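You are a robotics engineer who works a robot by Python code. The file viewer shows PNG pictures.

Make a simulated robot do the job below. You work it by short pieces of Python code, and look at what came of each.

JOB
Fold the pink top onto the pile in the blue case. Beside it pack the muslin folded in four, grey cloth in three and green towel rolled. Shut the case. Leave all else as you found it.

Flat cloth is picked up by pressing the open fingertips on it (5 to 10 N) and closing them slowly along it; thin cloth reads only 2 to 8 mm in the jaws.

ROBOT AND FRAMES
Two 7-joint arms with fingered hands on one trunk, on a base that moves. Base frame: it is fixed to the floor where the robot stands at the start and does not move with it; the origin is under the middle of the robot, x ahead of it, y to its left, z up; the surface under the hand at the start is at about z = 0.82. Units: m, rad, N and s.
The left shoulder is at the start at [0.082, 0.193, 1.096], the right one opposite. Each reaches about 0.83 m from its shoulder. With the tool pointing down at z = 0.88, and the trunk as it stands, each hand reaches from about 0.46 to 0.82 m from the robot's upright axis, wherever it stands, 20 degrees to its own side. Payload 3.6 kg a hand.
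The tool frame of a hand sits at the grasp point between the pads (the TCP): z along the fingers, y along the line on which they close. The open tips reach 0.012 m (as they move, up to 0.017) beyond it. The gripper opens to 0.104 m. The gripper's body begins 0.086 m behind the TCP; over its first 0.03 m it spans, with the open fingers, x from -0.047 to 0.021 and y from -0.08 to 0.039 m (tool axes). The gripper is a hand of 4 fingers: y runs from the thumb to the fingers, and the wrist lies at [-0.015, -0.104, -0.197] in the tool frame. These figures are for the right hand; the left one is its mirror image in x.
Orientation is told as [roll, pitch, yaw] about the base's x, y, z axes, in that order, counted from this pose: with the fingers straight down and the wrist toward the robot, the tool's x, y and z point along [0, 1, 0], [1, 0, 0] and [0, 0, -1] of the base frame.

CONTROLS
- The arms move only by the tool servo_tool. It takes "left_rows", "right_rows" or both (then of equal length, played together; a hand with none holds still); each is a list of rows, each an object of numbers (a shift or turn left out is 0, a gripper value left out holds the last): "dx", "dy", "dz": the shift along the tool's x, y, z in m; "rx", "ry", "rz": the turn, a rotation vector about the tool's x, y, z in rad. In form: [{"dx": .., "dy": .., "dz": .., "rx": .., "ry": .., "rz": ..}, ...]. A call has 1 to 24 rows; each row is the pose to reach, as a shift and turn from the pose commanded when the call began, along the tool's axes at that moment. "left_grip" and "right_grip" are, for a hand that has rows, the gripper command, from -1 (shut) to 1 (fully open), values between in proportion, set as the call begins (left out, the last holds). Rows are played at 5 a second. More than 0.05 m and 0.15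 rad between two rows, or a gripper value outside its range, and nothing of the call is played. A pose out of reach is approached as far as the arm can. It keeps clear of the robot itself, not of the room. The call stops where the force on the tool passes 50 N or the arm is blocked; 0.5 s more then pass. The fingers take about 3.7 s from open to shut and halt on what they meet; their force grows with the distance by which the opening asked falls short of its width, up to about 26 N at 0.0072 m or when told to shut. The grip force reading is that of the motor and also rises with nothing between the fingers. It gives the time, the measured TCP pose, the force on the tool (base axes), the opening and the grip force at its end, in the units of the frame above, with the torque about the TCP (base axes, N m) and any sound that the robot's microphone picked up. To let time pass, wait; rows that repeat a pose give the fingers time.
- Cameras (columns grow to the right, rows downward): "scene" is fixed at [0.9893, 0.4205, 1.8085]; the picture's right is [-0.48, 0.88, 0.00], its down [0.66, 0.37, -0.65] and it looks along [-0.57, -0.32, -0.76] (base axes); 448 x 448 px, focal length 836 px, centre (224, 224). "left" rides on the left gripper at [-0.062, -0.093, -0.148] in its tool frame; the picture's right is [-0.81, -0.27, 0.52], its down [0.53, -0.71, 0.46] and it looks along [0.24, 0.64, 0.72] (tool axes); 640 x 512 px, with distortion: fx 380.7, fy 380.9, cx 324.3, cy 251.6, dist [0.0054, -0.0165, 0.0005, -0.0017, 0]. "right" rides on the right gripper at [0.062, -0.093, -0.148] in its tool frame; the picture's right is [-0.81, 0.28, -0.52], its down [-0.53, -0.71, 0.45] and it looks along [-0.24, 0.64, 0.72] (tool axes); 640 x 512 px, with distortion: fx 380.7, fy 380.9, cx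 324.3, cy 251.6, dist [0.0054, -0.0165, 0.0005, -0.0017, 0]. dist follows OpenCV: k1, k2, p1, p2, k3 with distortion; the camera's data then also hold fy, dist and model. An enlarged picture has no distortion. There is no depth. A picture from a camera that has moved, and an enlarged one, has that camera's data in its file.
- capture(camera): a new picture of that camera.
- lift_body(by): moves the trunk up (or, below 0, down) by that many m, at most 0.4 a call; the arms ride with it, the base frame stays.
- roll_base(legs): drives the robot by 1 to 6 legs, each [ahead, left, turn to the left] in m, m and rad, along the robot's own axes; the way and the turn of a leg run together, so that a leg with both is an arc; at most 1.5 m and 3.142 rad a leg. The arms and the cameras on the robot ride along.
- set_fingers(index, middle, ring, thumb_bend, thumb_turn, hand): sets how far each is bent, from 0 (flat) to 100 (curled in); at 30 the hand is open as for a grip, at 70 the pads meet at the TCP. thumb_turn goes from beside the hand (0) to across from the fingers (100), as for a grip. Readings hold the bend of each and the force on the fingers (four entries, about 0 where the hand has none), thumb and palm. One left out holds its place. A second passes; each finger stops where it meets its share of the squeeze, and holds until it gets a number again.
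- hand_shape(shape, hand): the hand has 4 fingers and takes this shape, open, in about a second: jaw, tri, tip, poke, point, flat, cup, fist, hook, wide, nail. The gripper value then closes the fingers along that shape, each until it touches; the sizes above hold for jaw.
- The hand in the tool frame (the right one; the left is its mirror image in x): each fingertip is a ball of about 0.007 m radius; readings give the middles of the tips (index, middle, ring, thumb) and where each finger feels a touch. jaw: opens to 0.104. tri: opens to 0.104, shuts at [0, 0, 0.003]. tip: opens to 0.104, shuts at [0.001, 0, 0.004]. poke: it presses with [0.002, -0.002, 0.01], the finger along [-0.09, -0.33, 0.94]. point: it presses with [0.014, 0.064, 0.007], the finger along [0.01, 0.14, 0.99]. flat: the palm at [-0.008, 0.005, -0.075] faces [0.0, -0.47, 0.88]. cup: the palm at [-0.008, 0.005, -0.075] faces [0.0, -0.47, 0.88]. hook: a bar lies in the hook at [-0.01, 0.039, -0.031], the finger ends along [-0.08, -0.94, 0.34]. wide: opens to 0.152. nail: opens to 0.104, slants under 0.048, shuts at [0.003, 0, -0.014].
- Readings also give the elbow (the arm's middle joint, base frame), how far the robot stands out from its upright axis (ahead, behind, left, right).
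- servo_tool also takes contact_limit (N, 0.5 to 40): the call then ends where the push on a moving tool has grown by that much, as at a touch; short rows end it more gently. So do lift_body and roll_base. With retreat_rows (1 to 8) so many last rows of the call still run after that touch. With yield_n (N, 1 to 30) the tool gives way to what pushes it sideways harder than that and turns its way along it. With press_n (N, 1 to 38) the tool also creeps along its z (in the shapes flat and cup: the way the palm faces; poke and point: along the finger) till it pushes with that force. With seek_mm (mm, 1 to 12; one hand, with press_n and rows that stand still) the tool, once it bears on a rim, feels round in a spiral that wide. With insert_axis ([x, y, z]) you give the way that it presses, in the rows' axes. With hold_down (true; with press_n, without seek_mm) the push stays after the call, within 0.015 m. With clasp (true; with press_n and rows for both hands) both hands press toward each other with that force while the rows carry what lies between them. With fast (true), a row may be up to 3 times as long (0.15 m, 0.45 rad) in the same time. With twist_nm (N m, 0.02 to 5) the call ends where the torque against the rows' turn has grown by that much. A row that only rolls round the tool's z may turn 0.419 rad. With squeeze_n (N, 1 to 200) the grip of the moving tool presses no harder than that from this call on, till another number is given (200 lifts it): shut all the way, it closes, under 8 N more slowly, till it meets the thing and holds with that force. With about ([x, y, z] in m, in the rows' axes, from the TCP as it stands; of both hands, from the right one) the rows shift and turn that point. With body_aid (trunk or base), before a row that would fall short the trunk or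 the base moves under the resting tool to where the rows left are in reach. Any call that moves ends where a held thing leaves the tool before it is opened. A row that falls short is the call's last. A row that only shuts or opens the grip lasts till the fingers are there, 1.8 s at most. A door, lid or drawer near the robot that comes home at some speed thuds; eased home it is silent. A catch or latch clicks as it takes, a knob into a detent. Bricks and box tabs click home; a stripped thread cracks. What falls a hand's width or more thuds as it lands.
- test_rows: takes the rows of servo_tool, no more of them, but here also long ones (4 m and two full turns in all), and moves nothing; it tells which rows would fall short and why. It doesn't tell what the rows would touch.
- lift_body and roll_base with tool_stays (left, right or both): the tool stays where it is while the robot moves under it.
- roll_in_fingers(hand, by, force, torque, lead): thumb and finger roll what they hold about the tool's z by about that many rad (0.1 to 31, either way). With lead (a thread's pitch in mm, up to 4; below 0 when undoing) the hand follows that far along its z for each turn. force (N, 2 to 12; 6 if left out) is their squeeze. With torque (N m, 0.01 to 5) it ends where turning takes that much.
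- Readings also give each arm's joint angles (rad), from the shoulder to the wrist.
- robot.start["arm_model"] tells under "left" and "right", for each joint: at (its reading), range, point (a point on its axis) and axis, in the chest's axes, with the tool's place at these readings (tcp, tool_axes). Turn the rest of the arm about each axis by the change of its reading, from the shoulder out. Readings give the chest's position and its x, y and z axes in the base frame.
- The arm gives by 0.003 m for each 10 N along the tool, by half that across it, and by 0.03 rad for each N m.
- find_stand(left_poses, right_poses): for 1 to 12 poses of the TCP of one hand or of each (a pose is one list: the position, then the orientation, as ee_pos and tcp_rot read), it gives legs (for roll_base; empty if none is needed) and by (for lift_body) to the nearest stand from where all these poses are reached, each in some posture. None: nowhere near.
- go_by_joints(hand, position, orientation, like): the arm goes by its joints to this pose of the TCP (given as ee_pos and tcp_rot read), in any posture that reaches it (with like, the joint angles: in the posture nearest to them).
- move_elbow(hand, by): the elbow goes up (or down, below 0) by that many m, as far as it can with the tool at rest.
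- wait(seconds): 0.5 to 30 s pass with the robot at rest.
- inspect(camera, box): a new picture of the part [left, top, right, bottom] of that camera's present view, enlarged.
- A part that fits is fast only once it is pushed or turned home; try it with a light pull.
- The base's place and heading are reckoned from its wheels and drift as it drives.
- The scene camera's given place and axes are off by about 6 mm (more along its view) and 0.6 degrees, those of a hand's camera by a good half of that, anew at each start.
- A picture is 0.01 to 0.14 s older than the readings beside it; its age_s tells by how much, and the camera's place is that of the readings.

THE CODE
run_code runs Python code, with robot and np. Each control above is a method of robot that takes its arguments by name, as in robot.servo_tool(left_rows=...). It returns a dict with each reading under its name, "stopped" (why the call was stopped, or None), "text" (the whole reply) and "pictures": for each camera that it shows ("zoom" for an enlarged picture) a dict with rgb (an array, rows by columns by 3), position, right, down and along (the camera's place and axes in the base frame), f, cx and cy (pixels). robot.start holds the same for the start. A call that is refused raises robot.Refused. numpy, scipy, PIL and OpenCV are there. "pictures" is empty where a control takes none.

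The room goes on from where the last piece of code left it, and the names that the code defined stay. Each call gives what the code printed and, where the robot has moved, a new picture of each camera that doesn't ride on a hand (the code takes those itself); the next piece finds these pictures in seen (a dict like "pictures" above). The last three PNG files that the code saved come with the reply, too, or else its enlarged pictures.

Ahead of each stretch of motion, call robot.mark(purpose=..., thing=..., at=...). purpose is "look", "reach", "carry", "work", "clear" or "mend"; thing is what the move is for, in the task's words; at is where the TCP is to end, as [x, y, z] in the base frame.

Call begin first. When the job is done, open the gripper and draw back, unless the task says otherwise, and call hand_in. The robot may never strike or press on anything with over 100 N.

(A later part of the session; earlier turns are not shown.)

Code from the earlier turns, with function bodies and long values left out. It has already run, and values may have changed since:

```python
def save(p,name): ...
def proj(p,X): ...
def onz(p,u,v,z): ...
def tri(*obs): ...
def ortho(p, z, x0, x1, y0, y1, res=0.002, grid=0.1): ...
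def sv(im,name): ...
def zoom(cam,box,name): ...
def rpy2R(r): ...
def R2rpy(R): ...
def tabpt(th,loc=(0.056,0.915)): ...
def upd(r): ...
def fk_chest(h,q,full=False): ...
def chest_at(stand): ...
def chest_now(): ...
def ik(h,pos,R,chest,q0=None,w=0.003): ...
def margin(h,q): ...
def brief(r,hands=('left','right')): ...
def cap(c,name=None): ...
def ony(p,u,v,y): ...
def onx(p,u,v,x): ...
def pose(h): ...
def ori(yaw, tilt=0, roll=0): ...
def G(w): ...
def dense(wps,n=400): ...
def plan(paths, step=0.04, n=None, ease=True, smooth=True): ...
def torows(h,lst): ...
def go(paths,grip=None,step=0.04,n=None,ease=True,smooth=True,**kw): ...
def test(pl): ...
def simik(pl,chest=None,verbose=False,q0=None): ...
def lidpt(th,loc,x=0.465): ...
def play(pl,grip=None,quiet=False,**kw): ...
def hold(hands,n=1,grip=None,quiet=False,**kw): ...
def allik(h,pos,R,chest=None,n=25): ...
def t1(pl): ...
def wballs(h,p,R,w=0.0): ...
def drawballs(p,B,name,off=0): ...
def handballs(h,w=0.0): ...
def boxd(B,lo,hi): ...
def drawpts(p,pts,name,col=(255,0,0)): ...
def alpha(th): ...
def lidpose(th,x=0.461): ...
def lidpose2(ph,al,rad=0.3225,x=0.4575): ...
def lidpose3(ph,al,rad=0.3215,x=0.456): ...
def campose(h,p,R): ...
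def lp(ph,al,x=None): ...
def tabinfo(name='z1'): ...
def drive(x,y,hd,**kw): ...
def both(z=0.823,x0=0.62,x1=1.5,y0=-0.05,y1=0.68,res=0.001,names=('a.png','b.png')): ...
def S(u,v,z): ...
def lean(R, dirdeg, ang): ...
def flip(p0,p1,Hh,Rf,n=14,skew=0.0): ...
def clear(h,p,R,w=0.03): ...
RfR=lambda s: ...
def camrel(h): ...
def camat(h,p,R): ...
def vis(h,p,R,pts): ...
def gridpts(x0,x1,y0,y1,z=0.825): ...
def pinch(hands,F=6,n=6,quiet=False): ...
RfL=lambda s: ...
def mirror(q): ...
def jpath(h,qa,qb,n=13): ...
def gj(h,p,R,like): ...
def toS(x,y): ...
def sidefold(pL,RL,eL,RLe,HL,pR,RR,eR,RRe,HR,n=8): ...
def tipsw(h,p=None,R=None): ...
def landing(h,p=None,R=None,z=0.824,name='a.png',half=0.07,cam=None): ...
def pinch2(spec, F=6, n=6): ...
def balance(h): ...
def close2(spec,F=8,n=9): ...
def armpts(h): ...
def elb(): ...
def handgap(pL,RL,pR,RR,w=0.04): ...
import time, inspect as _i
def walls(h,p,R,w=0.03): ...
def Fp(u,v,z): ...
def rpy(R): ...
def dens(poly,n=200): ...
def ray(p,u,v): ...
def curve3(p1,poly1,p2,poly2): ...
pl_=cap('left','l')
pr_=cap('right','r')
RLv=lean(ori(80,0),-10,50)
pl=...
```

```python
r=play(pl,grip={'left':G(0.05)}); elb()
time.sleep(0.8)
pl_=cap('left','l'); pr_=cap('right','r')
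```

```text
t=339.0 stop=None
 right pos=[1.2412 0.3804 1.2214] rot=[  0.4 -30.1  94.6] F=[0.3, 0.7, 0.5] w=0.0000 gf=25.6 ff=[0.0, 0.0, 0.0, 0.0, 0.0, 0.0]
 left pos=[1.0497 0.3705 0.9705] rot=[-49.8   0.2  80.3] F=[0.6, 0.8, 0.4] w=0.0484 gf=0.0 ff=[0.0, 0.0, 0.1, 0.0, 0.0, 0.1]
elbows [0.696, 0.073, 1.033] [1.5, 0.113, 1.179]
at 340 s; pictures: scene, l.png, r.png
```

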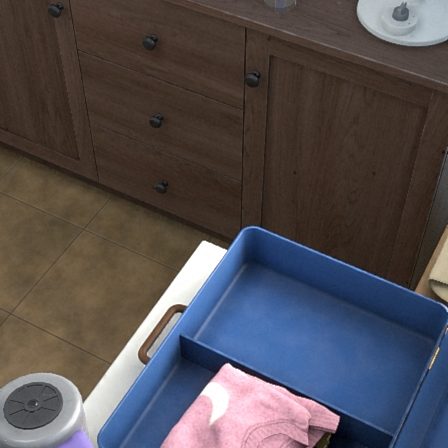

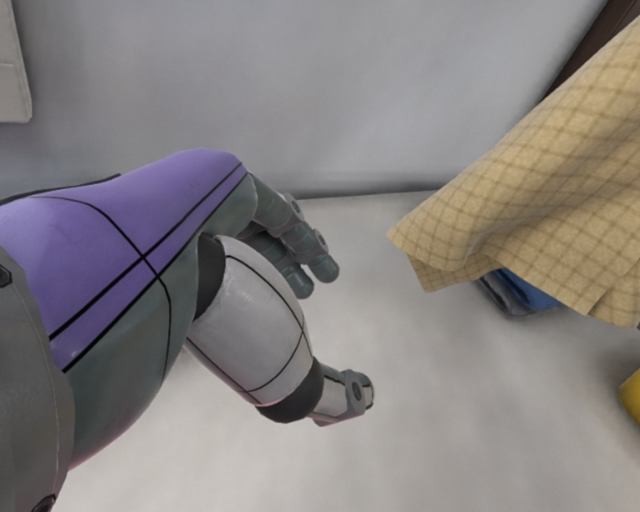

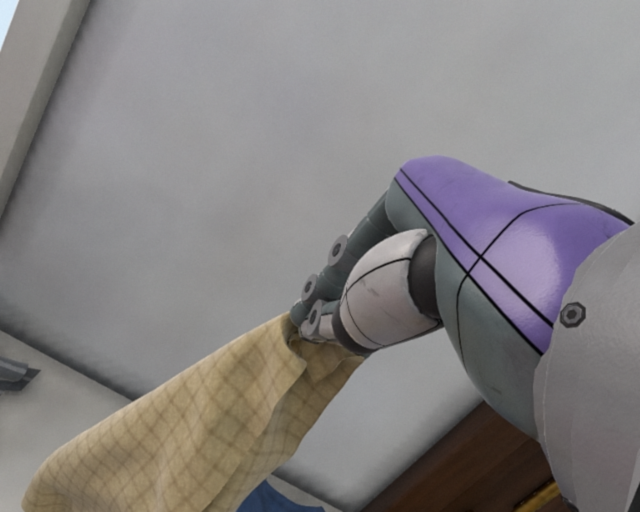

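```python
pl_=cap('left'); zl=zoom('left',[370,130,640,346],'a')
for nm,(u,v) in dict(p1=(387,234),p2=(428,292),p3=(636,328),p4=(585,314),p5=(505,268)).items():
    print(nm,[np.round(ony(pl_,u,v,y),3).tolist() for y in [0.32,0.38,0.44]])
print(np.round(pl_['position'],3), np.round(pr_['position'],3))
print('p1',tri((pl_,387,234),(pr_,22,497)))
for z in [1.0,0.95,0.9,0.85]: print(z,np.round(proj(pl_,np.array([1.24,0.38,z]))[:2]),np.round(proj(pr_,np.array([1.24,0.38,z]))[:2]))
```

```text
p1 [[0.997, 0.32, 1.083], [1.07, 0.38, 1.018], [1.143, 0.44, 0.952]]
p2 [[1.017, 0.32, 1.065], [1.132, 0.38, 0.96], [1.246, 0.44, 0.856]]
p3 [[1.418, 0.32, 0.897], [2.381, 0.38, 0.44], [3.344, 0.44, -0.018]]
p4 [[1.154, 0.32, 1.011], [1.558, 0.38, 0.794], [1.962, 0.44, 0.576]]
p5 [[1.039, 0.32, 1.067], [1.201, 0.38, 0.968], [1.362, 0.44, 0.869]]
[0.963 0.292 1.114] [1.193 0.222 1.303]
p1 (array([1.1525, 0.4321, 0.9402]), [array([ 8.8, 17.4]), array([  9.9, -21.1])])
1.0 [567. 229.] [127. 557.]
0.95 [522. 277.] [ 98. 591.]
0.9 [486. 315.] [ 73. 620.]
0.85 [457. 346.] [ 53. 644.]
at 343 s; pictures: a.png
```

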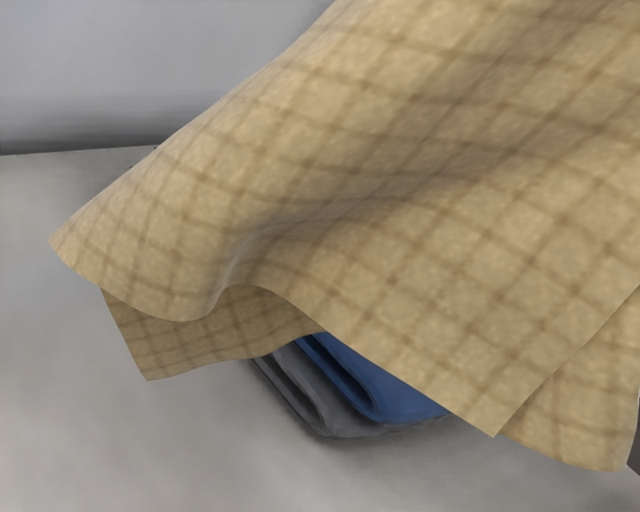

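```python
for A_ in [(1.24,0.40,1.27),(1.30,0.42,1.27),(1.18,0.40,1.27)]:
  for yr,tl,al in [(50,30,0),(40,30,0),(30,30,0),(40,30,25),(25,30,25)]:
    R_=lean(ori(yr,tl),yr+90,al)
    pl=plan({'right':[(np.array(A_),R_)]},step=0.04)
    print(A_,yr,tl,al,t1(pl)[0][:110])
for Bp in [(1.19,0.36,1.02),(1.13,0.36,1.02)]:
  for yl in [130,145,160]:
    for al in [70,85]:
        R_=lean(ori(yl,0),yl-90,al)
        pl=plan({'left':[(np.array(Bp)-0.07*R_[:,2],R_),(np.array(Bp),R_)]},step=0.04)
        print(Bp,yl,al,t1(pl)[0][:110])
```

```text
(1.24, 0.4, 1.27) 50 30 0 every row is in reach
(1.24, 0.4, 1.27) 40 30 0 every row is in reach
(1.24, 0.4, 1.27) 30 30 0 every row is in reach
(1.24, 0.4, 1.27) 40 30 25 every row is in reach
(1.24, 0.4, 1.27) 25 30 25 right hand would fall short: row 11, 12 (row 11: joint 1, 6 at its end (1 is at the shoulder); short by 0.005 
(1.3, 0.42, 1.27) 50 30 0 every row is in reach
(1.3, 0.42, 1.27) 40 30 0 every row is in reach
(1.3, 0.42, 1.27) 30 30 0 every row is in reach
(1.3, 0.42, 1.27) 40 30 25 every row is in reach
(1.3, 0.42, 1.27) 25 30 25 every row is in reach
(1.18, 0.4, 1.27) 50 30 0 every row is in reach
(1.18, 0.4, 1.27) 40 30 0 every row is in reach
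(1.18, 0.4, 1.27) 30 30 0 right hand would fall short: row 11 (row 11: joint 2 at its end (1 is at the shoulder); short by 0.004 m and 0
(1.18, 0.4, 1.27) 40 30 25 every row is in reach
(1.18, 0.4, 1.27) 25 30 25 right hand would fall short: row 11, 12 (row 11: joint 1, 6 at its end (1 is at the shoulder); short by 0.007 
(1.19, 0.36, 1.02) 130 70 every row is in reach
(1.19, 0.36, 1.02) 130 85 every row is in reach
(1.19, 0.36, 1.02) 145 70 every row is in reach
(1.19, 0.36, 1.02) 145 85 left hand would fall short: row 8, 9, 10, 11, 12 (row 8: joint 4 at its end (1 is at the shoulder); short by 0
(1.19, 0.36, 1.02) 160 70 every row is in reach
(1.19, 0.36, 1.02) 160 85 left hand would fall short: row 7, 8, 9, 10, 11, 12, 13, 14 (row 7: joint 4 at its end (1 is at the shoulder);
(1.13, 0.36, 1.02) 130 70 every row is in reach
(1.13, 0.36, 1.02) 130 85 left hand would fall short: row 9, 10 (row 9: joint 4 at its end (1 is at the shoulder); short by 0.006 m and 
(1.13, 0.36, 1.02) 145 70 left hand would fall short: row 8, 9, 10 (row 8: joint 4 at its end (1 is at the shoulder); short by 0.004 m a
(1.13, 0.36, 1.02) 145 85 left hand would fall short: row 8, 9, 10, 11, 12, 13 (row 8: joint 4 at its end (1 is at the shoulder); short 
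(1.13, 0.36, 1.02) 160 70 left hand would fall short: row 8, 9, 10, 11, 12, 13, 14, 15 (row 8: joint 4 at its end (1 is at the shoulder)
(1.13, 0.36, 1.02) 160 85 left hand would fall short: row 7, 8, 9, 10, 11, 12, 13, 14, 15 (row 7: joint 4 at its end (1 is at the should
at 343 s; pictures: scene
```

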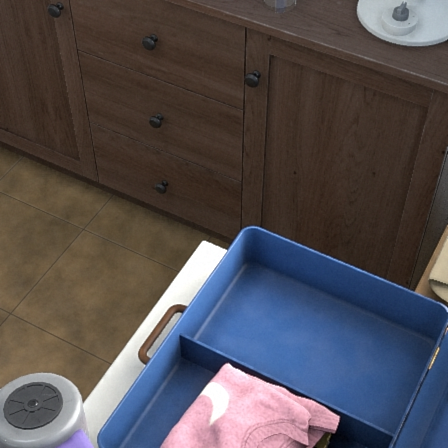

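```python
def camat(h,p,R):
    s=1 if h=='right' else -1
    pos=np.array([0.062*s,-0.093,-0.148])
    if h=='left': rt,dn,al=[-0.81,-0.27,0.52],[0.53,-0.71,0.46],[0.24,0.64,0.72]
    else: rt,dn,al=[-0.81,0.28,-0.52],[-0.53,-0.71,0.45],[-0.24,0.64,0.72]
    return dict(position=np.array(p)+R@pos,right=R@np.array(rt),down=R@np.array(dn),along=R@np.array(al),f=380.7,cx=324.3,cy=251.6)
def px(c,X):
    v=np.array(X)-c['position']; z=v@c['along']; return np.round([c['cx']+c['f']*(v@c['right'])/z,c['cy']+c['f']*(v@c['down'])/z])
A_=np.array([1.25,0.45,1.24]); Bq=np.array([1.20,0.44,0.985])
RLg=lean(ori(148,0),58,70); pLv=Bq-0.10*RLg[:,2]
for yr,tl in [(32,0),(32,10),(32,20),(40,5)]:
    R_=ori(yr,tl)
    pl=plan({'right':[(A_,R_)],'left':[(np.array([1.08,0.35,1.0]),lean(ori(110,0),20,60)),(pLv,RLg)]},step=0.04)
    print(yr,tl,t1(pl),px(camat('right',A_,R_),Bq),px(camat('left',pLv,RLg),Bq)); simik(pl)
```

```text
Traceback (most recent call last):
  File "code164", line 14, in <module>
    pl=plan({'right':[(A_,R_)],'left':[(np.array([1.08,0.35,1.0]),lean(ori(110,0),20,60)),(pLv,RLg)]},step=0.04)
  File "code12", line 15, in plan
    seg=np.max([D[h][2] for h in D],axis=0); s=np.r_[0,np.cumsum(seg)]
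ValueError: setting an array element with a sequence. The requested array has an inhomogeneous shape after 1 dimensions. The detected shape was (2,) + inhomogeneous part.
at 343 s; pictures: none, as the robot has not moved
```

```python
for yr,tl in [(32,0),(32,10),(32,20),(40,5)]:
    R_=ori(yr,tl)
    pl=plan({'right':[(np.array([1.245,0.42,1.235]),ori((95+yr)/2,(30+tl)/2)),(A_,R_)],'left':[(np.array([1.08,0.35,1.0]),lean(ori(112,0),22,60)),(pLv,RLg)]},step=0.04)
    print(yr,tl,t1(pl),px(camat('right',A_,R_),Bq),px(camat('left',pLv,RLg),Bq)); simik(pl)
```

```text
32 0 ['right hand would fall short: row 10, 11, 12 (row 10: the arm is stretched; short by 0.007 m and 0.122 rad; the last pose is in reach with the trunk moved by 0.15 m; with body_aid the robot looks for a place from which the rows are in reach)'] [138. 451.] [405. 373.]
right max err 0.035 at 11/12 q end [ 2.85 -0.16 -1.44  0.19  0.99 -1.89  1.09] elbow [1.25 0.12 1.24]
left max err 0.000 at 2/12 q end [ 2.01  0.37 -1.32  2.2   0.17 -1.97  2.77] elbow [0.86 0.18 1.  ]
32 10 ['right hand would fall short: row 11, 12 (row 11: the arm is stretched; short by 0.007 m and 0.105 rad; the last pose is in reach with the trunk moved by 0.1 m; with body_aid the robot looks for a place from which the rows are in reach)'] [107. 509.] [405. 373.]
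right max err 0.022 at 11/12 q end [ 2.84 -0.21 -1.49  0.19  0.89 -1.86  1.08] elbow [1.24 0.12 1.23]
left max err 0.000 at 2/12 q end [ 2.01  0.37 -1.32  2.2   0.17 -1.98  2.77] elbow [0.86 0.18 1.  ]
32 20 ['right hand would fall short: row 12 (row 12: the arm is stretched; short by 0.004 m and 0.052 rad; the last pose is in reach with the trunk moved by 0.05 m; with body_aid the robot looks for a place from which the rows are in reach)'] [ 71. 580.] [405. 373.]
right max err 0.009 at 11/12 q end [ 2.82 -0.26 -1.54  0.19  0.79 -1.83  1.08] elbow [1.22 0.12 1.22]
left max err 0.000 at 2/12 q end [ 2.01  0.37 -1.32  2.2   0.17 -1.98  2.77] elbow [0.86 0.18 1.  ]
40 5 ['right hand would fall short: row 11, 12 (row 11: the arm is stretched; short by 0.006 m and 0.105 rad; the last pose is in reach with the trunk moved by 0.1 m; with body_aid the robot looks for a place from which the rows are in reach)'] [118. 471.] [405. 373.]
right max err 0.020 at 11/12 q end [ 2.85 -0.17 -1.44  0.19  0.96 -1.82  0.98] elbow [1.25 0.12 1.24]
left max err 0.000 at 2/12 q end [ 2.01  0.37 -1.32  2.2   0.17 -1.98  2.77] elbow [0.86 0.18 1.  ]
at 343 s; pictures: scene
```

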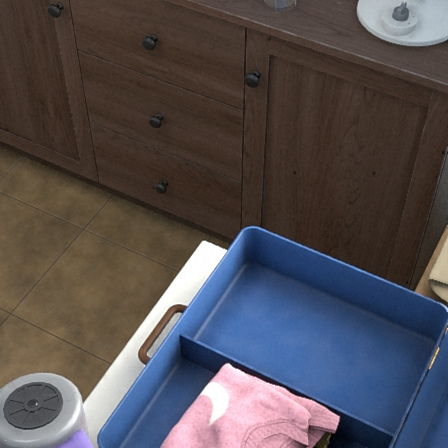

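```python
A_=np.array([1.27,0.415,1.23]); Bq=np.array([1.222,0.40,0.975])
RLg=lean(ori(142,0),52,68); pLv=Bq-0.10*RLg[:,2]
R_=ori(38,8)
pl=plan({'right':[(np.array([1.255,0.40,1.228]),ori(66,19)),(A_,R_)],'left':[(np.array([1.09,0.345,0.99]),lean(ori(110,0),20,60)),(pLv,RLg)]},step=0.04)
tt=t1(pl); print(tt,px(camat('right',A_,R_),Bq)); simik(pl)
if 'every' in tt[0]:
    robot.mark(purpose='reach',thing='muslin',at=Bq.tolist())
    r=play(pl); elb(); time.sleep(1.0)
    pl_=cap('left','l'); pr_=cap('right','r')
```

```text
['every row is in reach'] [115. 495.]
right max err 0.000 at 10/11 q end [ 2.89  0.03 -1.6   0.62  1.14 -1.98  1.19] elbow [1.31 0.12 1.25]
left max err 0.000 at 10/11 q end [ 2.04  0.38 -1.35  2.31  0.25 -1.98  2.8 ] elbow [0.86 0.18 1.01]
t=345.4 stop=None
 right pos=[1.2701 0.415  1.2293] rot=[-0.4 -8.  38.3] F=[0.1, 0.1, 0.5] w=0.0000 gf=26.3 ff=[0.1, 0.0, 0.0, 0.0, 0.0, 0.1]
 left pos=[1.1654 0.3259 1.0119] rot=[-68.2   0.1 141.9] F=[-0.2, 0.2, 0.2] w=0.0484 gf=0.0 ff=[0.0, 0.0, 0.0, 0.0, 0.0, 0.1]
elbows [0.855, 0.182, 1.017] [1.309, 0.13, 1.241]
at 347 s; pictures: scene, l.png, r.png
```

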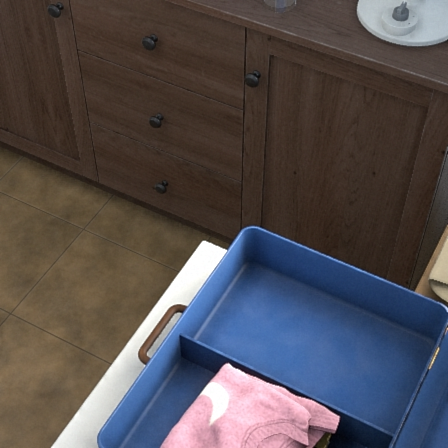

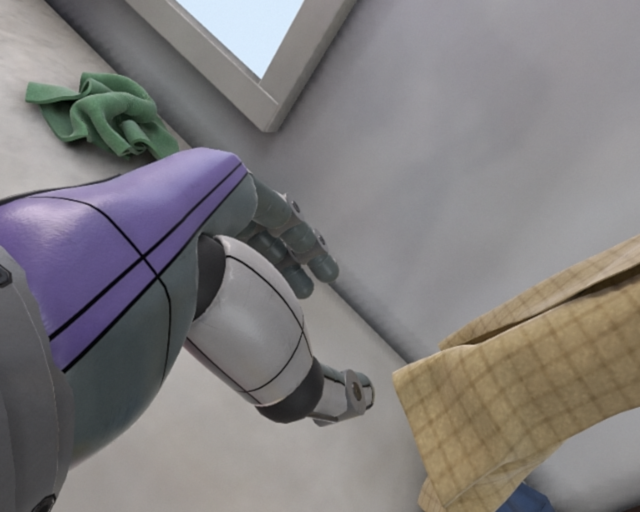

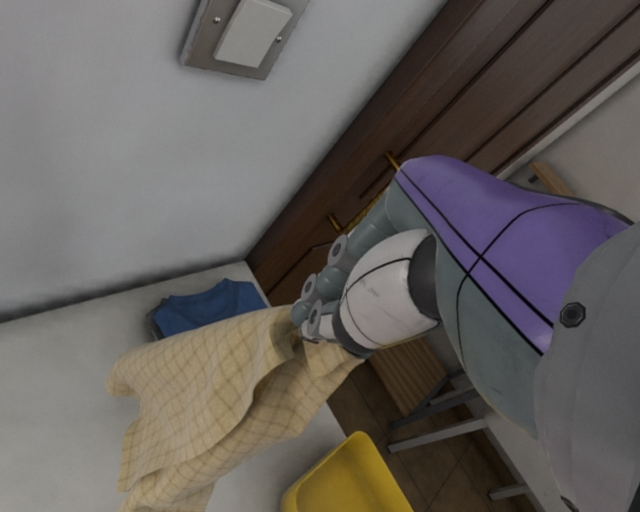

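```python
zl=zoom('left',[370,280,640,512],'a'); zr=zoom('right',[80,320,320,512],'b')
```

```text
at 347 s; pictures: a.png, b.png
```

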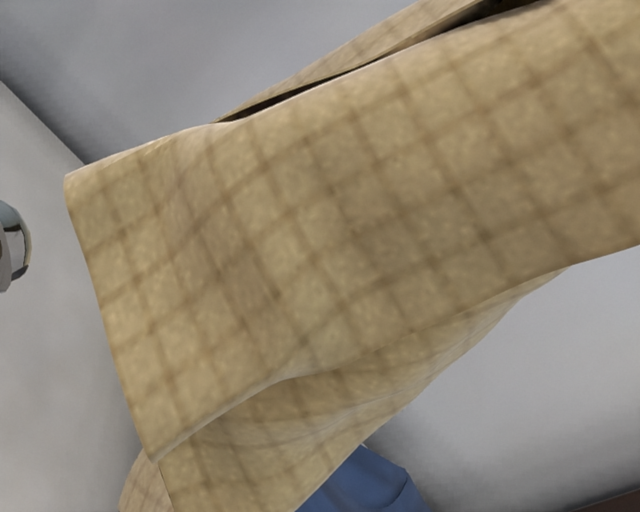

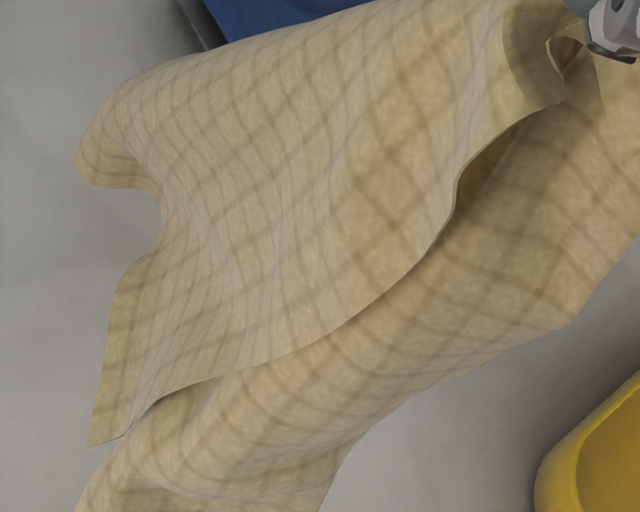

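```python
for z in [1.0,0.98,0.96,0.94,0.92]:
    X=onz(zr,86,446,z); print(z,np.round(X,3),np.round(proj(zl,X)[:2]),round(np.linalg.norm(X-pose('right')[0]),3))
print('AB edge'); 
for e in curve3(zl,[(220,120),(280,82),(350,40),(420,2)],zr,[(86,446),(130,430),(160,397),(240,372),(330,335),(410,270),(455,205),(460,175),(510,130),(565,100)]): print(e)
print('slit edge')
for e in curve3(zl,[(64,177),(140,148),(220,123),(300,95),(400,52),(500,10)],zr,[(86,446),(130,430),(160,397),(240,372),(330,335),(410,270),(455,205),(460,175),(510,130),(565,100)]): print(e)
for (u,v) in [(64,177),(155,462),(290,378)]:
    print((u,v),[(np.round(ony(zl,u,v,y),3).tolist(),np.round(proj(pr_,ony(zl,u,v,y))[:2]).tolist()) for y in [0.36,0.39,0.42]])
```

```text
1.0 [1.217 0.407 1.   ] [139. 127.] 0.236
0.98 [1.221 0.408 0.98 ] [105. 170.] 0.254
0.96 [1.225 0.409 0.96 ] [ 74. 210.] 0.273
0.94 [1.229 0.409 0.94 ] [ 45. 247.] 0.292
0.92 [1.233 0.41  0.92 ] [ 17. 282.] 0.312
AB edge
([1.229, 0.407, 1.021], 0.0)
([1.23, 0.406, 1.042], 0.0)
([1.232, 0.403, 1.064], 0.0)
([1.234, 0.401, 1.083], 0.0003)
slit edge
([1.215, 0.409, 0.966], 0.0086)
([1.222, 0.406, 0.995], 0.0003)
([1.23, 0.407, 1.02], 0.0001)
([1.236, 0.405, 1.044], 0.0002)
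([1.24, 0.401, 1.071], 0.0003)
([1.245, 0.398, 1.094], 0.0003)
(64, 177) [([1.205, 0.36, 1.0], [119.0, 564.0]), ([1.211, 0.39, 0.979], [106.0, 519.0]), ([1.217, 0.42, 0.959], [96.0, 480.0])]
(155, 462) [([1.278, 0.36, 0.956], [192.0, 505.0]), ([1.296, 0.39, 0.928], [187.0, 467.0]), ([1.314, 0.42, 0.9], [183.0, 436.0])]
(290, 378) [([1.274, 0.36, 1.006], [209.0, 500.0]), ([1.292, 0.39, 0.987], [204.0, 457.0]), ([1.31, 0.42, 0.967], [200.0, 422.0])]
at 347 s; pictures: none, as the robot has not moved
```

```python
pl_=cap('left'); pr_=cap('right')
zl=zoom('left',[380,300,520,412],'a'); zr=zoom('right',[95,432,195,512],'b')
```

```text
at 347 s; pictures: a.png, b.png
```

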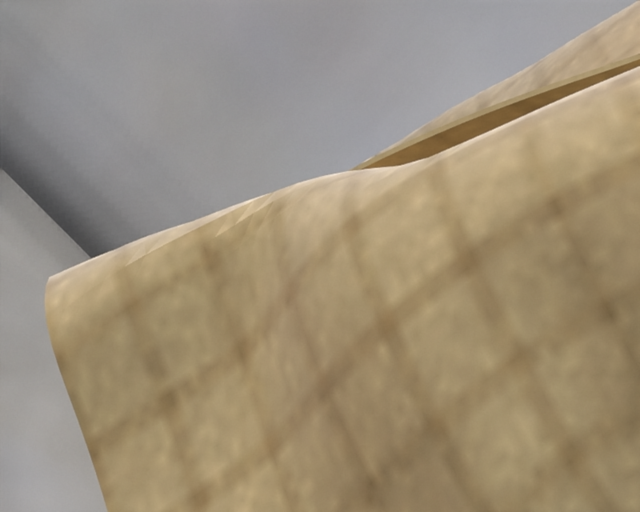

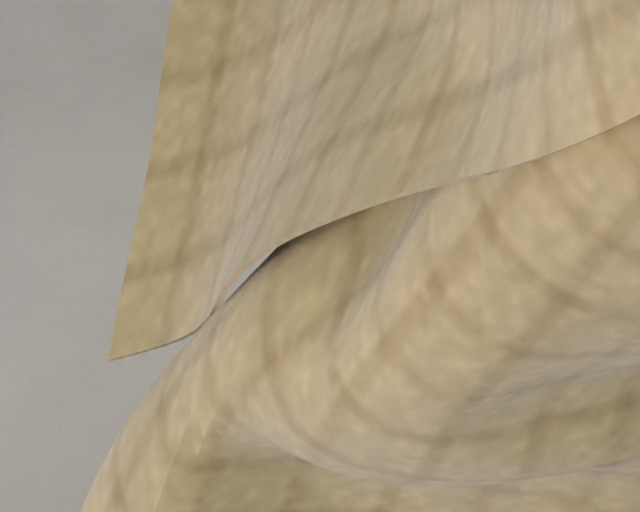

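```python
def tcp_from_thumb(T,R_,w): return np.array(T)+(w/2+0.008)*R_[:,1]-0.003*R_[:,2]
RLg=lean(ori(145,0),55,72); w=0.04
pl=plan({'left':[(tcp_from_thumb([1.188,0.36,0.997],RLg,w),RLg),(tcp_from_thumb([1.195,0.389,0.993],RLg,w),RLg),(tcp_from_thumb([1.238,0.394,0.993],RLg,w),RLg)]},step=0.012)
print(t1(pl))
r=play(pl,grip={'left':G(w)}); elb(); time.sleep(0.5)
pl_=cap('left'); pr_=cap('right')
zl=zoom('left',[250,220,520,436],'a'); zr=zoom('right',[50,370,230,512],'b')
```

```text
['every row is in reach']
t=350.1 stop=None
 left pos=[1.2134 0.408  0.9938] rot=[-71.8   0.1 144.8] F=[-0.4, 0.3, -0.2] w=0.0389 gf=0.1 ff=[0.0, 0.0, 0.0, 0.0, 0.1, 0.0]
elbows [0.913, 0.1799, 0.953] [1.31, 0.13, 1.241]
at 351 s; pictures: scene, a.png, b.png
```

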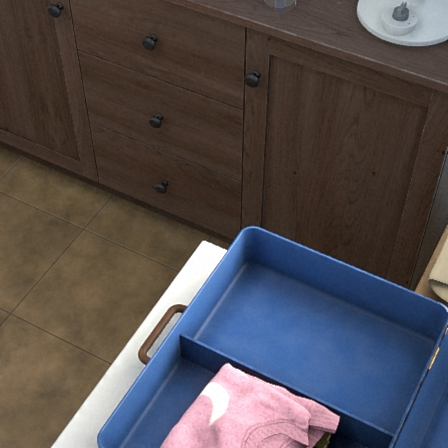

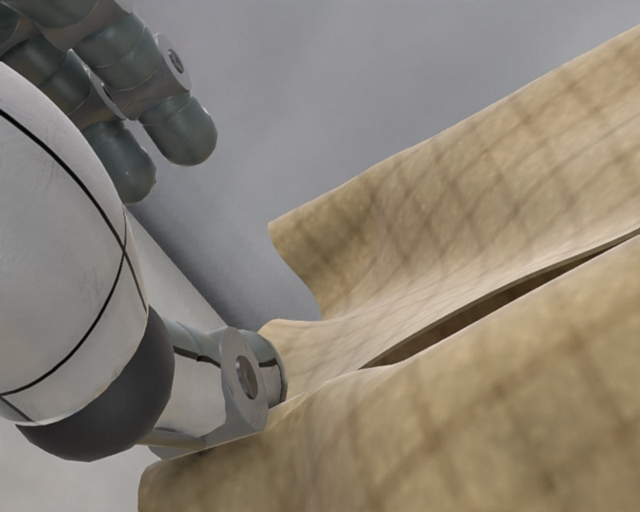

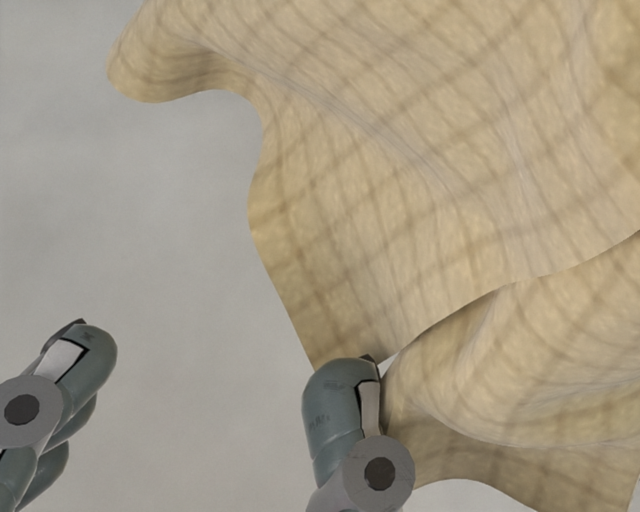

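```python
print('tips',np.round(tipsw('left'),3))
print('thumb tri',tri((zl,255,365),(zr,341,392)))
print('AB',curve3(zl,[(360,370),(400,343),(470,308),(550,270),(630,237)],zr,[(322,388),(385,358),(430,325),(500,288),(570,268),(640,230)]))
print('BC',curve3(zl,[(262,328),(275,320),(300,321),(322,319),(305,290),(280,255),(268,225)],zr,[(322,388),(315,372),(285,305),(250,230),(250,190),(264,135),(245,98),(215,90),(150,102),(110,80)]))
for z in [0.97,0.98]: print([np.round(onz(zr,u,v,z),3).tolist() for u,v in [(322,388),(285,305),(250,230),(264,135)]])
```

```text
tips [[1.195 0.428 0.998]
 [1.191 0.424 0.982]
 [1.185 0.417 0.967]
 [1.238 0.395 0.993]]
thumb tri (array([1.2398, 0.3994, 0.9956]), [array([0.1, 0.2]), array([-0.1,  0. ])])
AB [([1.252, 0.401, 1.011], 0.0), ([1.252, 0.401, 1.021], 0.0001), ([1.254, 0.401, 1.036], 0.0), ([1.256, 0.4, 1.05], 0.0), ([1.258, 0.399, 1.064], 0.0001)]
BC [([1.236, 0.405, 0.998], 0.0), ([1.245, 0.485, 0.949], 0.0), ([1.249, 0.481, 0.958], 0.0), ([1.25, 0.465, 0.974], 0.0), ([1.244, 0.481, 0.966], 0.0), ([1.232, 0.484, 0.966], 0.0001), ([1.224, 0.493, 0.964], 0.0026)]
[[1.243, 0.403, 0.97], [1.242, 0.424, 0.97], [1.241, 0.444, 0.97], [1.252, 0.464, 0.97]]
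[[1.241, 0.403, 0.98], [1.24, 0.423, 0.98], [1.239, 0.443, 0.98], [1.249, 0.462, 0.98]]
at 351 s; pictures: none, as the robot has not moved
```

```python
RLg=lean(ori(152,0),62,70)
pl=plan({'left':[(tcp_from_thumb([1.244,0.388,0.989],RLg,w),RLg),(tcp_from_thumb([1.268,0.387,0.988],RLg,w),RLg)]},step=0.015)
print(t1(pl))
r=play(pl); elb(); time.sleep(0.3)
pl_=cap('left'); pr_=cap('right')
zl=zoom('left',[250,220,520,436],'a'); zr=zoom('right',[80,370,260,512],'b')
```

```text
['every row is in reach']
t=353.1 stop=None
 left pos=[1.2421 0.3968 0.9894] rot=[-70.3  -0.4 152. ] F=[-0.8, 0.3, 0.2] w=0.0389 gf=0.1 ff=[0.0, 0.0, 0.0, 0.0, 0.0, 0.0]
elbows [0.968, 0.183, 0.958] [1.31, 0.13, 1.241]
at 354 s; pictures: scene, a.png, b.png
```

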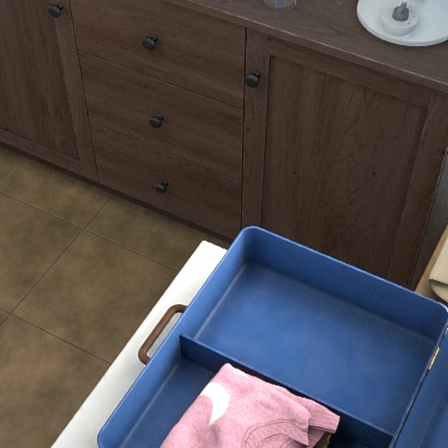

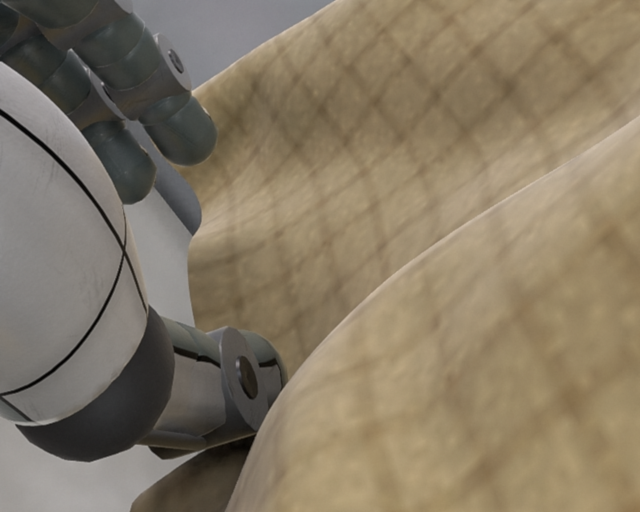

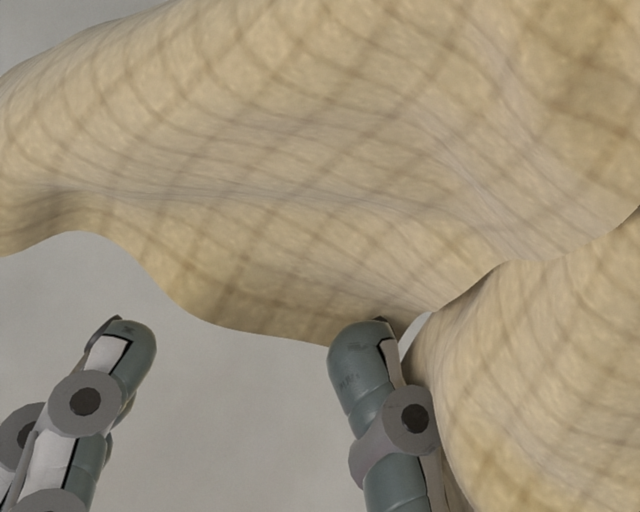

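```python
RLg=lean(ori(135,0),45,78)
pl=plan({'left':[(tcp_from_thumb([1.215,0.365,0.995],RLg,w),lean(ori(145,0),55,72)),(tcp_from_thumb([1.185,0.355,1.05],RLg,w),RLg),(tcp_from_thumb([1.20,0.36,1.11],RLg,w),RLg)]},step=0.025)
print(t1(pl))
r=play(pl); elb(); time.sleep(1.2)
pl_=cap('left','l'); pr_=cap('right','r')
```

```text
['every row is in reach']
t=357.7 stop=None
 left pos=[1.1787 0.3784 1.1105] rot=[-77.8   0.3 135.1] F=[-0.5, 0.2, 0.0] w=0.0389 gf=0.2 ff=[0.0, 0.0, 0.0, 0.0, 0.0, 0.1]
elbows [0.867, 0.181, 0.988] [1.311, 0.13, 1.242]
at 359 s; pictures: scene, l.png, r.png
```

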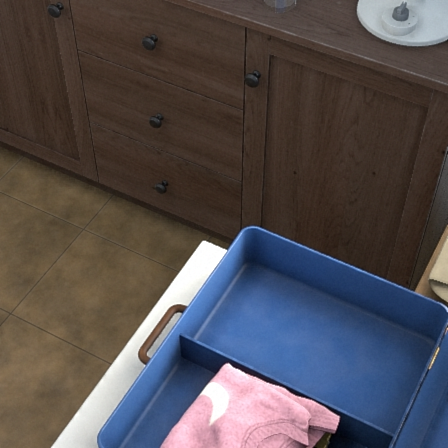

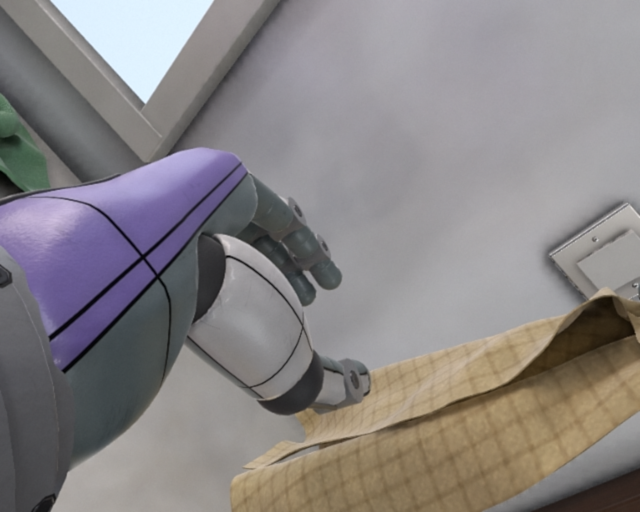

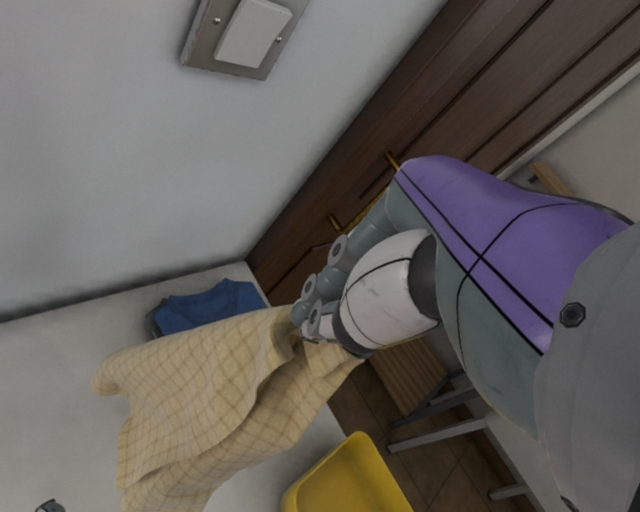

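```python
zl=zoom('left',[420,260,640,436],'a'); zl2=zoom('left',[220,380,385,512],'c'); zr=zoom('right',[80,300,345,512],'b')
```

```text
at 360 s; pictures: a.png, c.png, b.png
```

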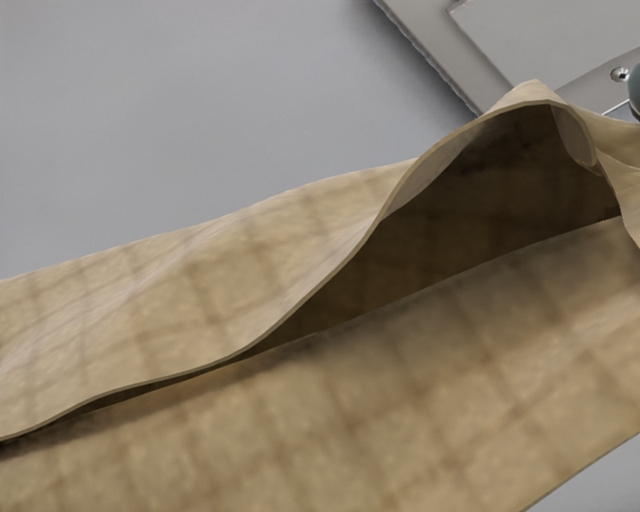

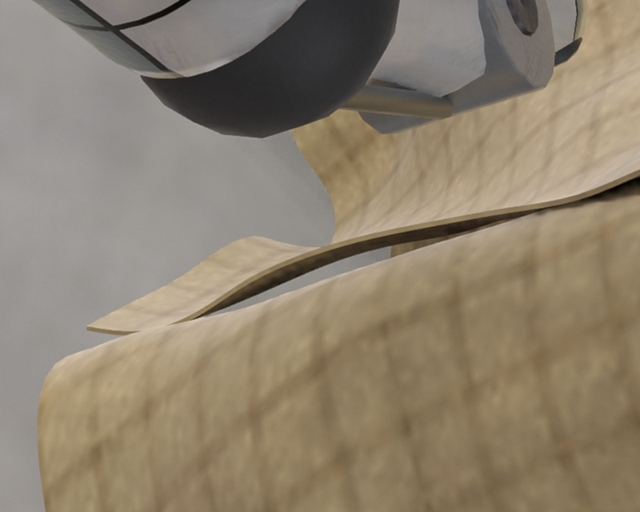

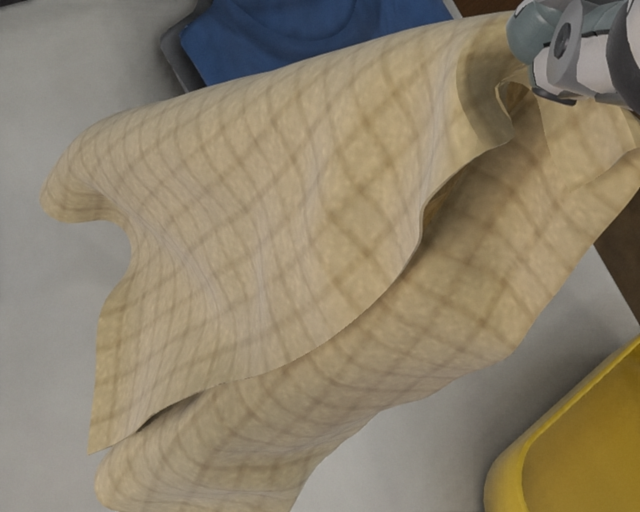

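```python
polyR=[(88,454),(110,447),(135,432),(150,417),(190,397),(220,383),(270,371),(320,345),(360,315),(400,275),(420,240),(423,208),(445,182),(475,157),(512,138),(513,120),(497,90)]
print('top'); 
for e in curve3(zl,[(0,440),(90,402),(170,378),(240,352),(300,305),(360,248),(385,205),(420,158),(480,120),(520,104),(555,103)],zr,polyR): print(e)
print('bottom')
for e in curve3(zl2,[(87,328),(140,330),(190,318),(260,278),(330,246),(420,226),(540,204),(635,175)],zr,polyR): print(e)
print('B',tri((zl2,87,328),(zr,88,454)))
print('G end',tri((zl2,48,372),(zr,96,490)))
print('kink',tri((zl2,250,237),(zr,100,315)))
print(np.round(zl['position'],3))
for (u,v) in [(240,362),(400,298),(520,247),(615,215)]:
    print([np.round(ony(zl,u,v,y),3).tolist() for y in (0.39,0.405)])
```

```text
top
([1.25, 0.396, 1.106], 0.0003)
([1.252, 0.397, 1.125], 0.0002)
([1.256, 0.398, 1.138], 0.0001)
([1.26, 0.402, 1.15], 0.0002)
([1.262, 0.409, 1.162], 0.0)
([1.26, 0.411, 1.175], 0.0001)
([1.255, 0.41, 1.183], 0.0002)
([1.251, 0.41, 1.192], 0.0001)
([1.251, 0.411, 1.203], 0.0)
([1.252, 0.41, 1.209], 0.0002)
([1.259, 0.418, 1.213], 0.0)
bottom
([1.224, 0.406, 0.971], 0.0007)
([1.229, 0.404, 0.983], 0.0002)
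([1.232, 0.404, 0.994], 0.0002)
([1.232, 0.404, 1.011], 0.0001)
([1.234, 0.404, 1.027], 0.0003)
([1.239, 0.403, 1.044], 0.0)
([1.244, 0.4, 1.066], 0.0003)
([1.246, 0.397, 1.084], 0.0002)
B (array([1.2246, 0.406 , 0.9707]), [array([1.3, 1.5]), array([-1.1,  0.6])])
G end (array([1.223 , 0.3947, 0.9707]), [array([2.2, 2.4]), array([-1.8,  1. ])])
kink (array([1.2422, 0.4455, 0.9734]), [array([-0.9, -0.9]), array([ 0.8, -0.2])])
[1.151 0.22  1.203]
[[1.255, 0.39, 1.152], [1.264, 0.405, 1.148]]
[[1.258, 0.39, 1.178], [1.267, 0.405, 1.176]]
[[1.26, 0.39, 1.196], [1.269, 0.405, 1.195]]
[[1.262, 0.39, 1.208], [1.272, 0.405, 1.208]]
at 360 s; pictures: none, as the robot has not moved
```

```python
RLs=lean(ori(140,0),50,78)
pl=plan({'left':[(tcp_from_thumb([1.225,0.365,1.175],RLs,w),RLs),(tcp_from_thumb([1.247,0.389,1.19],RLs,w),RLs),(tcp_from_thumb([1.272,0.420,1.185],RLs,w),RLs)]},step=0.018)
print(t1(pl), min(handgap(p,R_,*pose('right')) for p,R_ in pl['left']))
r=play(pl); elb()
pl_=cap('left'); pr_=cap('right')
zl=zoom('left',[230,220,530,460],'a'); zr=zoom('right',[80,260,395,512],'b')
```

```text
['left hand would fall short: row 6, 7, 8, 9 (row 6: the arm would meet the other arm; short by 0.004 m and 0.0 rad; the last pose is in reach with the trunk moved by 0.05 m; with body_aid the robot looks for a place from which the rows are in reach)'] 0.013
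  extra: {'left hand out of reach, approached as far as the arm can': 'row 6 (row 6: the arm would meet the other arm; short by 0.004 m and 0.0 rad)'}
t=362.0 stop=None
 left pos=[1.2172 0.3975 1.1883] rot=[-77.9   0.1 139.8] F=[-0.4, 0.2, 0.0] w=0.0389 gf=0.0 ff=[0.0, 0.1, 0.0, 0.0, 0.0, 0.1]
  !! left off by 0.050
elbows [0.93, 0.197, 1.054] [1.31, 0.13, 1.241]
at 363 s; pictures: scene, a.png, b.png
```

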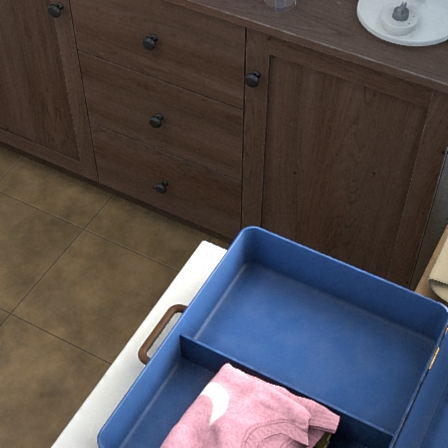

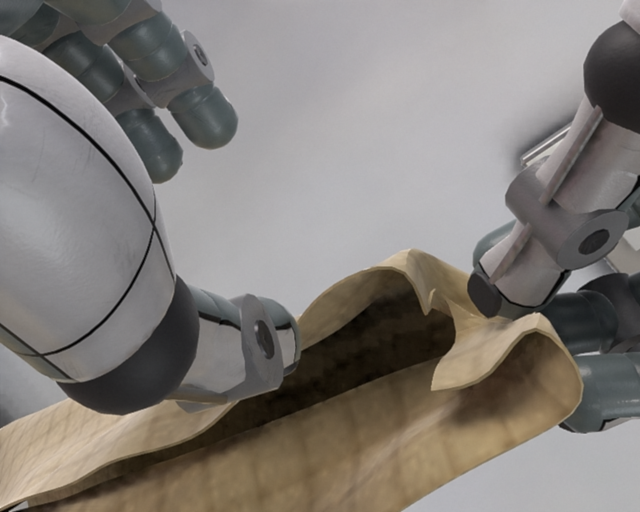

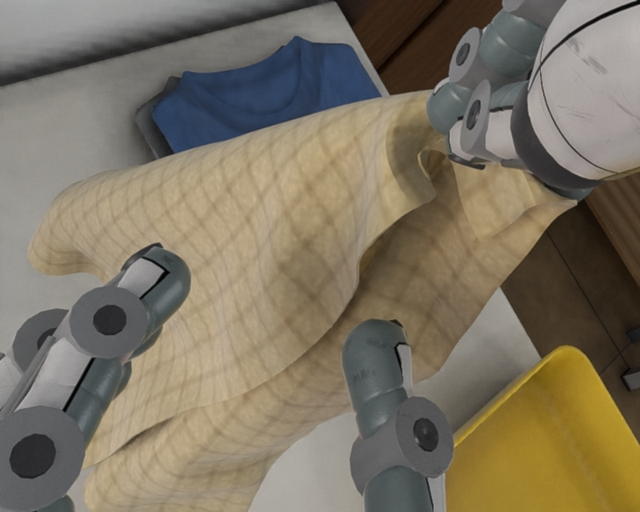

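```python
for al in [78,88]:
  for z in [1.18,1.173,1.166,1.16]:
    R_=lean(ori(140,0),50,al)
    pl=plan({'left':[(tcp_from_thumb([1.247,0.388,z],R_,w),R_),(tcp_from_thumb([1.273,0.420,z],R_,w),R_)]},step=0.012)
    print(al,z,t1(pl)[0][:120], min(handgap(p,R2,*pose('right')) for p,R2 in pl['left']))
```

```text
78 1.18 left hand would fall short: row 2, 3, 4, 5, 6 (row 2: the arm would meet the other arm; short by 0.006 m and 0.0 rad; th 0.017
78 1.173 left hand would fall short: row 4, 5, 6 (row 4: the arm would meet the other arm; short by 0.007 m and 0.0 rad; the last 0.024
78 1.166 every row is in reach 0.03
78 1.16 every row is in reach 0.032
88 1.18 every row is in reach 0.025
88 1.173 every row is in reach 0.028
88 1.166 every row is in reach 0.029
88 1.16 every row is in reach 0.03
at 363 s; pictures: scene
```

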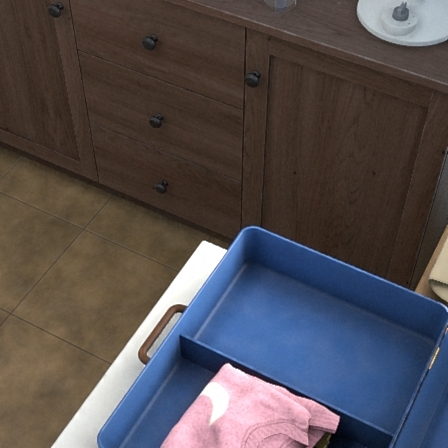

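```python
RLs=lean(ori(140,0),50,88)
pl=plan({'left':[(tcp_from_thumb([1.248,0.387,1.18],RLs,w),RLs),(tcp_from_thumb([1.276,0.420,1.18],RLs,w),RLs)]},step=0.012)
tt=t1(pl); print(tt)
if 'every' in tt[0]: r=play(pl); elb()
pl_=cap('left'); pr_=cap('right')
zl=zoom('left',[230,220,530,460],'a'); zr=zoom('right',[80,260,395,512],'b')
```

```text
['every row is in reach']
t=365.2 stop=None
 left pos=[1.2521 0.4355 1.1802] rot=[-87.9  -0.1 140.4] F=[-0.4, 0.3, -0.2] w=0.0389 gf=0.1 ff=[0.1, 0.0, 0.1, 0.0, 0.0, 0.0]
elbows [0.954, 0.197, 1.033] [1.31, 0.13, 1.241]
at 366 s; pictures: scene, a.png, b.png
```

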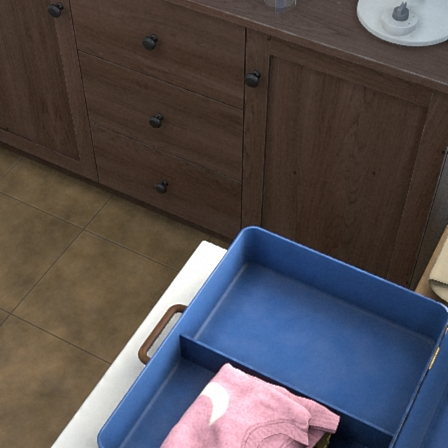

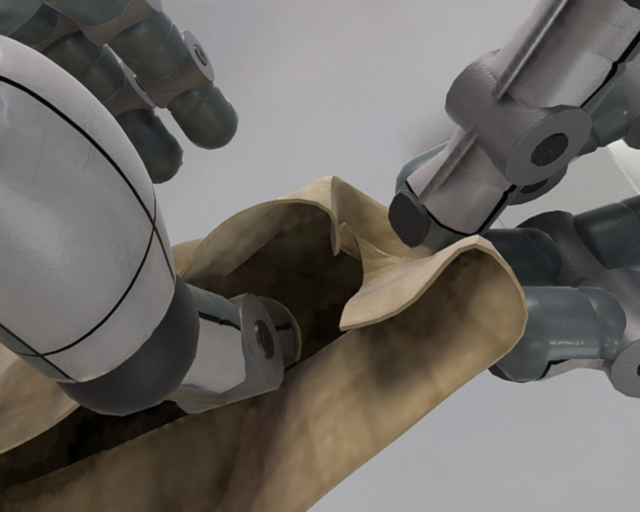

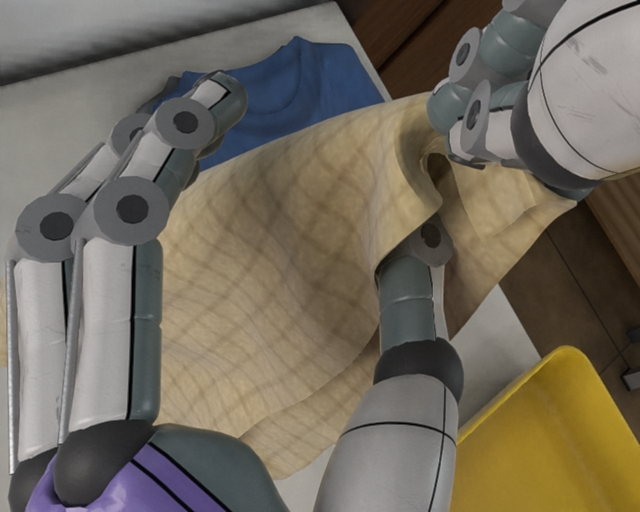

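```python
def Rl_(al,yw=140): return lean(ori(yw,0),yw-90,al)
wp=[([1.273,0.421,1.15],87),([1.264,0.419,1.10],84),([1.255,0.421,1.05],80),([1.247,0.423,1.012],78)]
pl=plan({'left':[(tcp_from_thumb(T,Rl_(al),w),Rl_(al)) for T,al in wp]},step=0.016)
tt=t1(pl); print(tt); simik(pl)
if 'every' in tt[0]: r=play(pl); elb()
pl_=cap('left'); pr_=cap('right')
zl=zoom('left',[200,220,500,460],'a'); zr=zoom('right',[40,320,280,512],'b')
```

```text
['every row is in reach']
left max err 0.000 at 1/12 q end [ 1.84  0.22 -1.23  1.84 -0.09 -1.54  2.67] elbow [0.9  0.18 0.95]
t=371.2 stop=None
 left pos=[1.2239 0.4398 1.0128] rot=[-78.3  -0.2 139.8] F=[-0.4, 0.1, -0.2] w=0.0389 gf=0.0 ff=[0.1, 0.1, 0.0, 0.0, 0.0, 0.0]
elbows [0.904, 0.179, 0.951] [1.31, 0.13, 1.241]
at 372 s; pictures: scene, a.png, b.png
```

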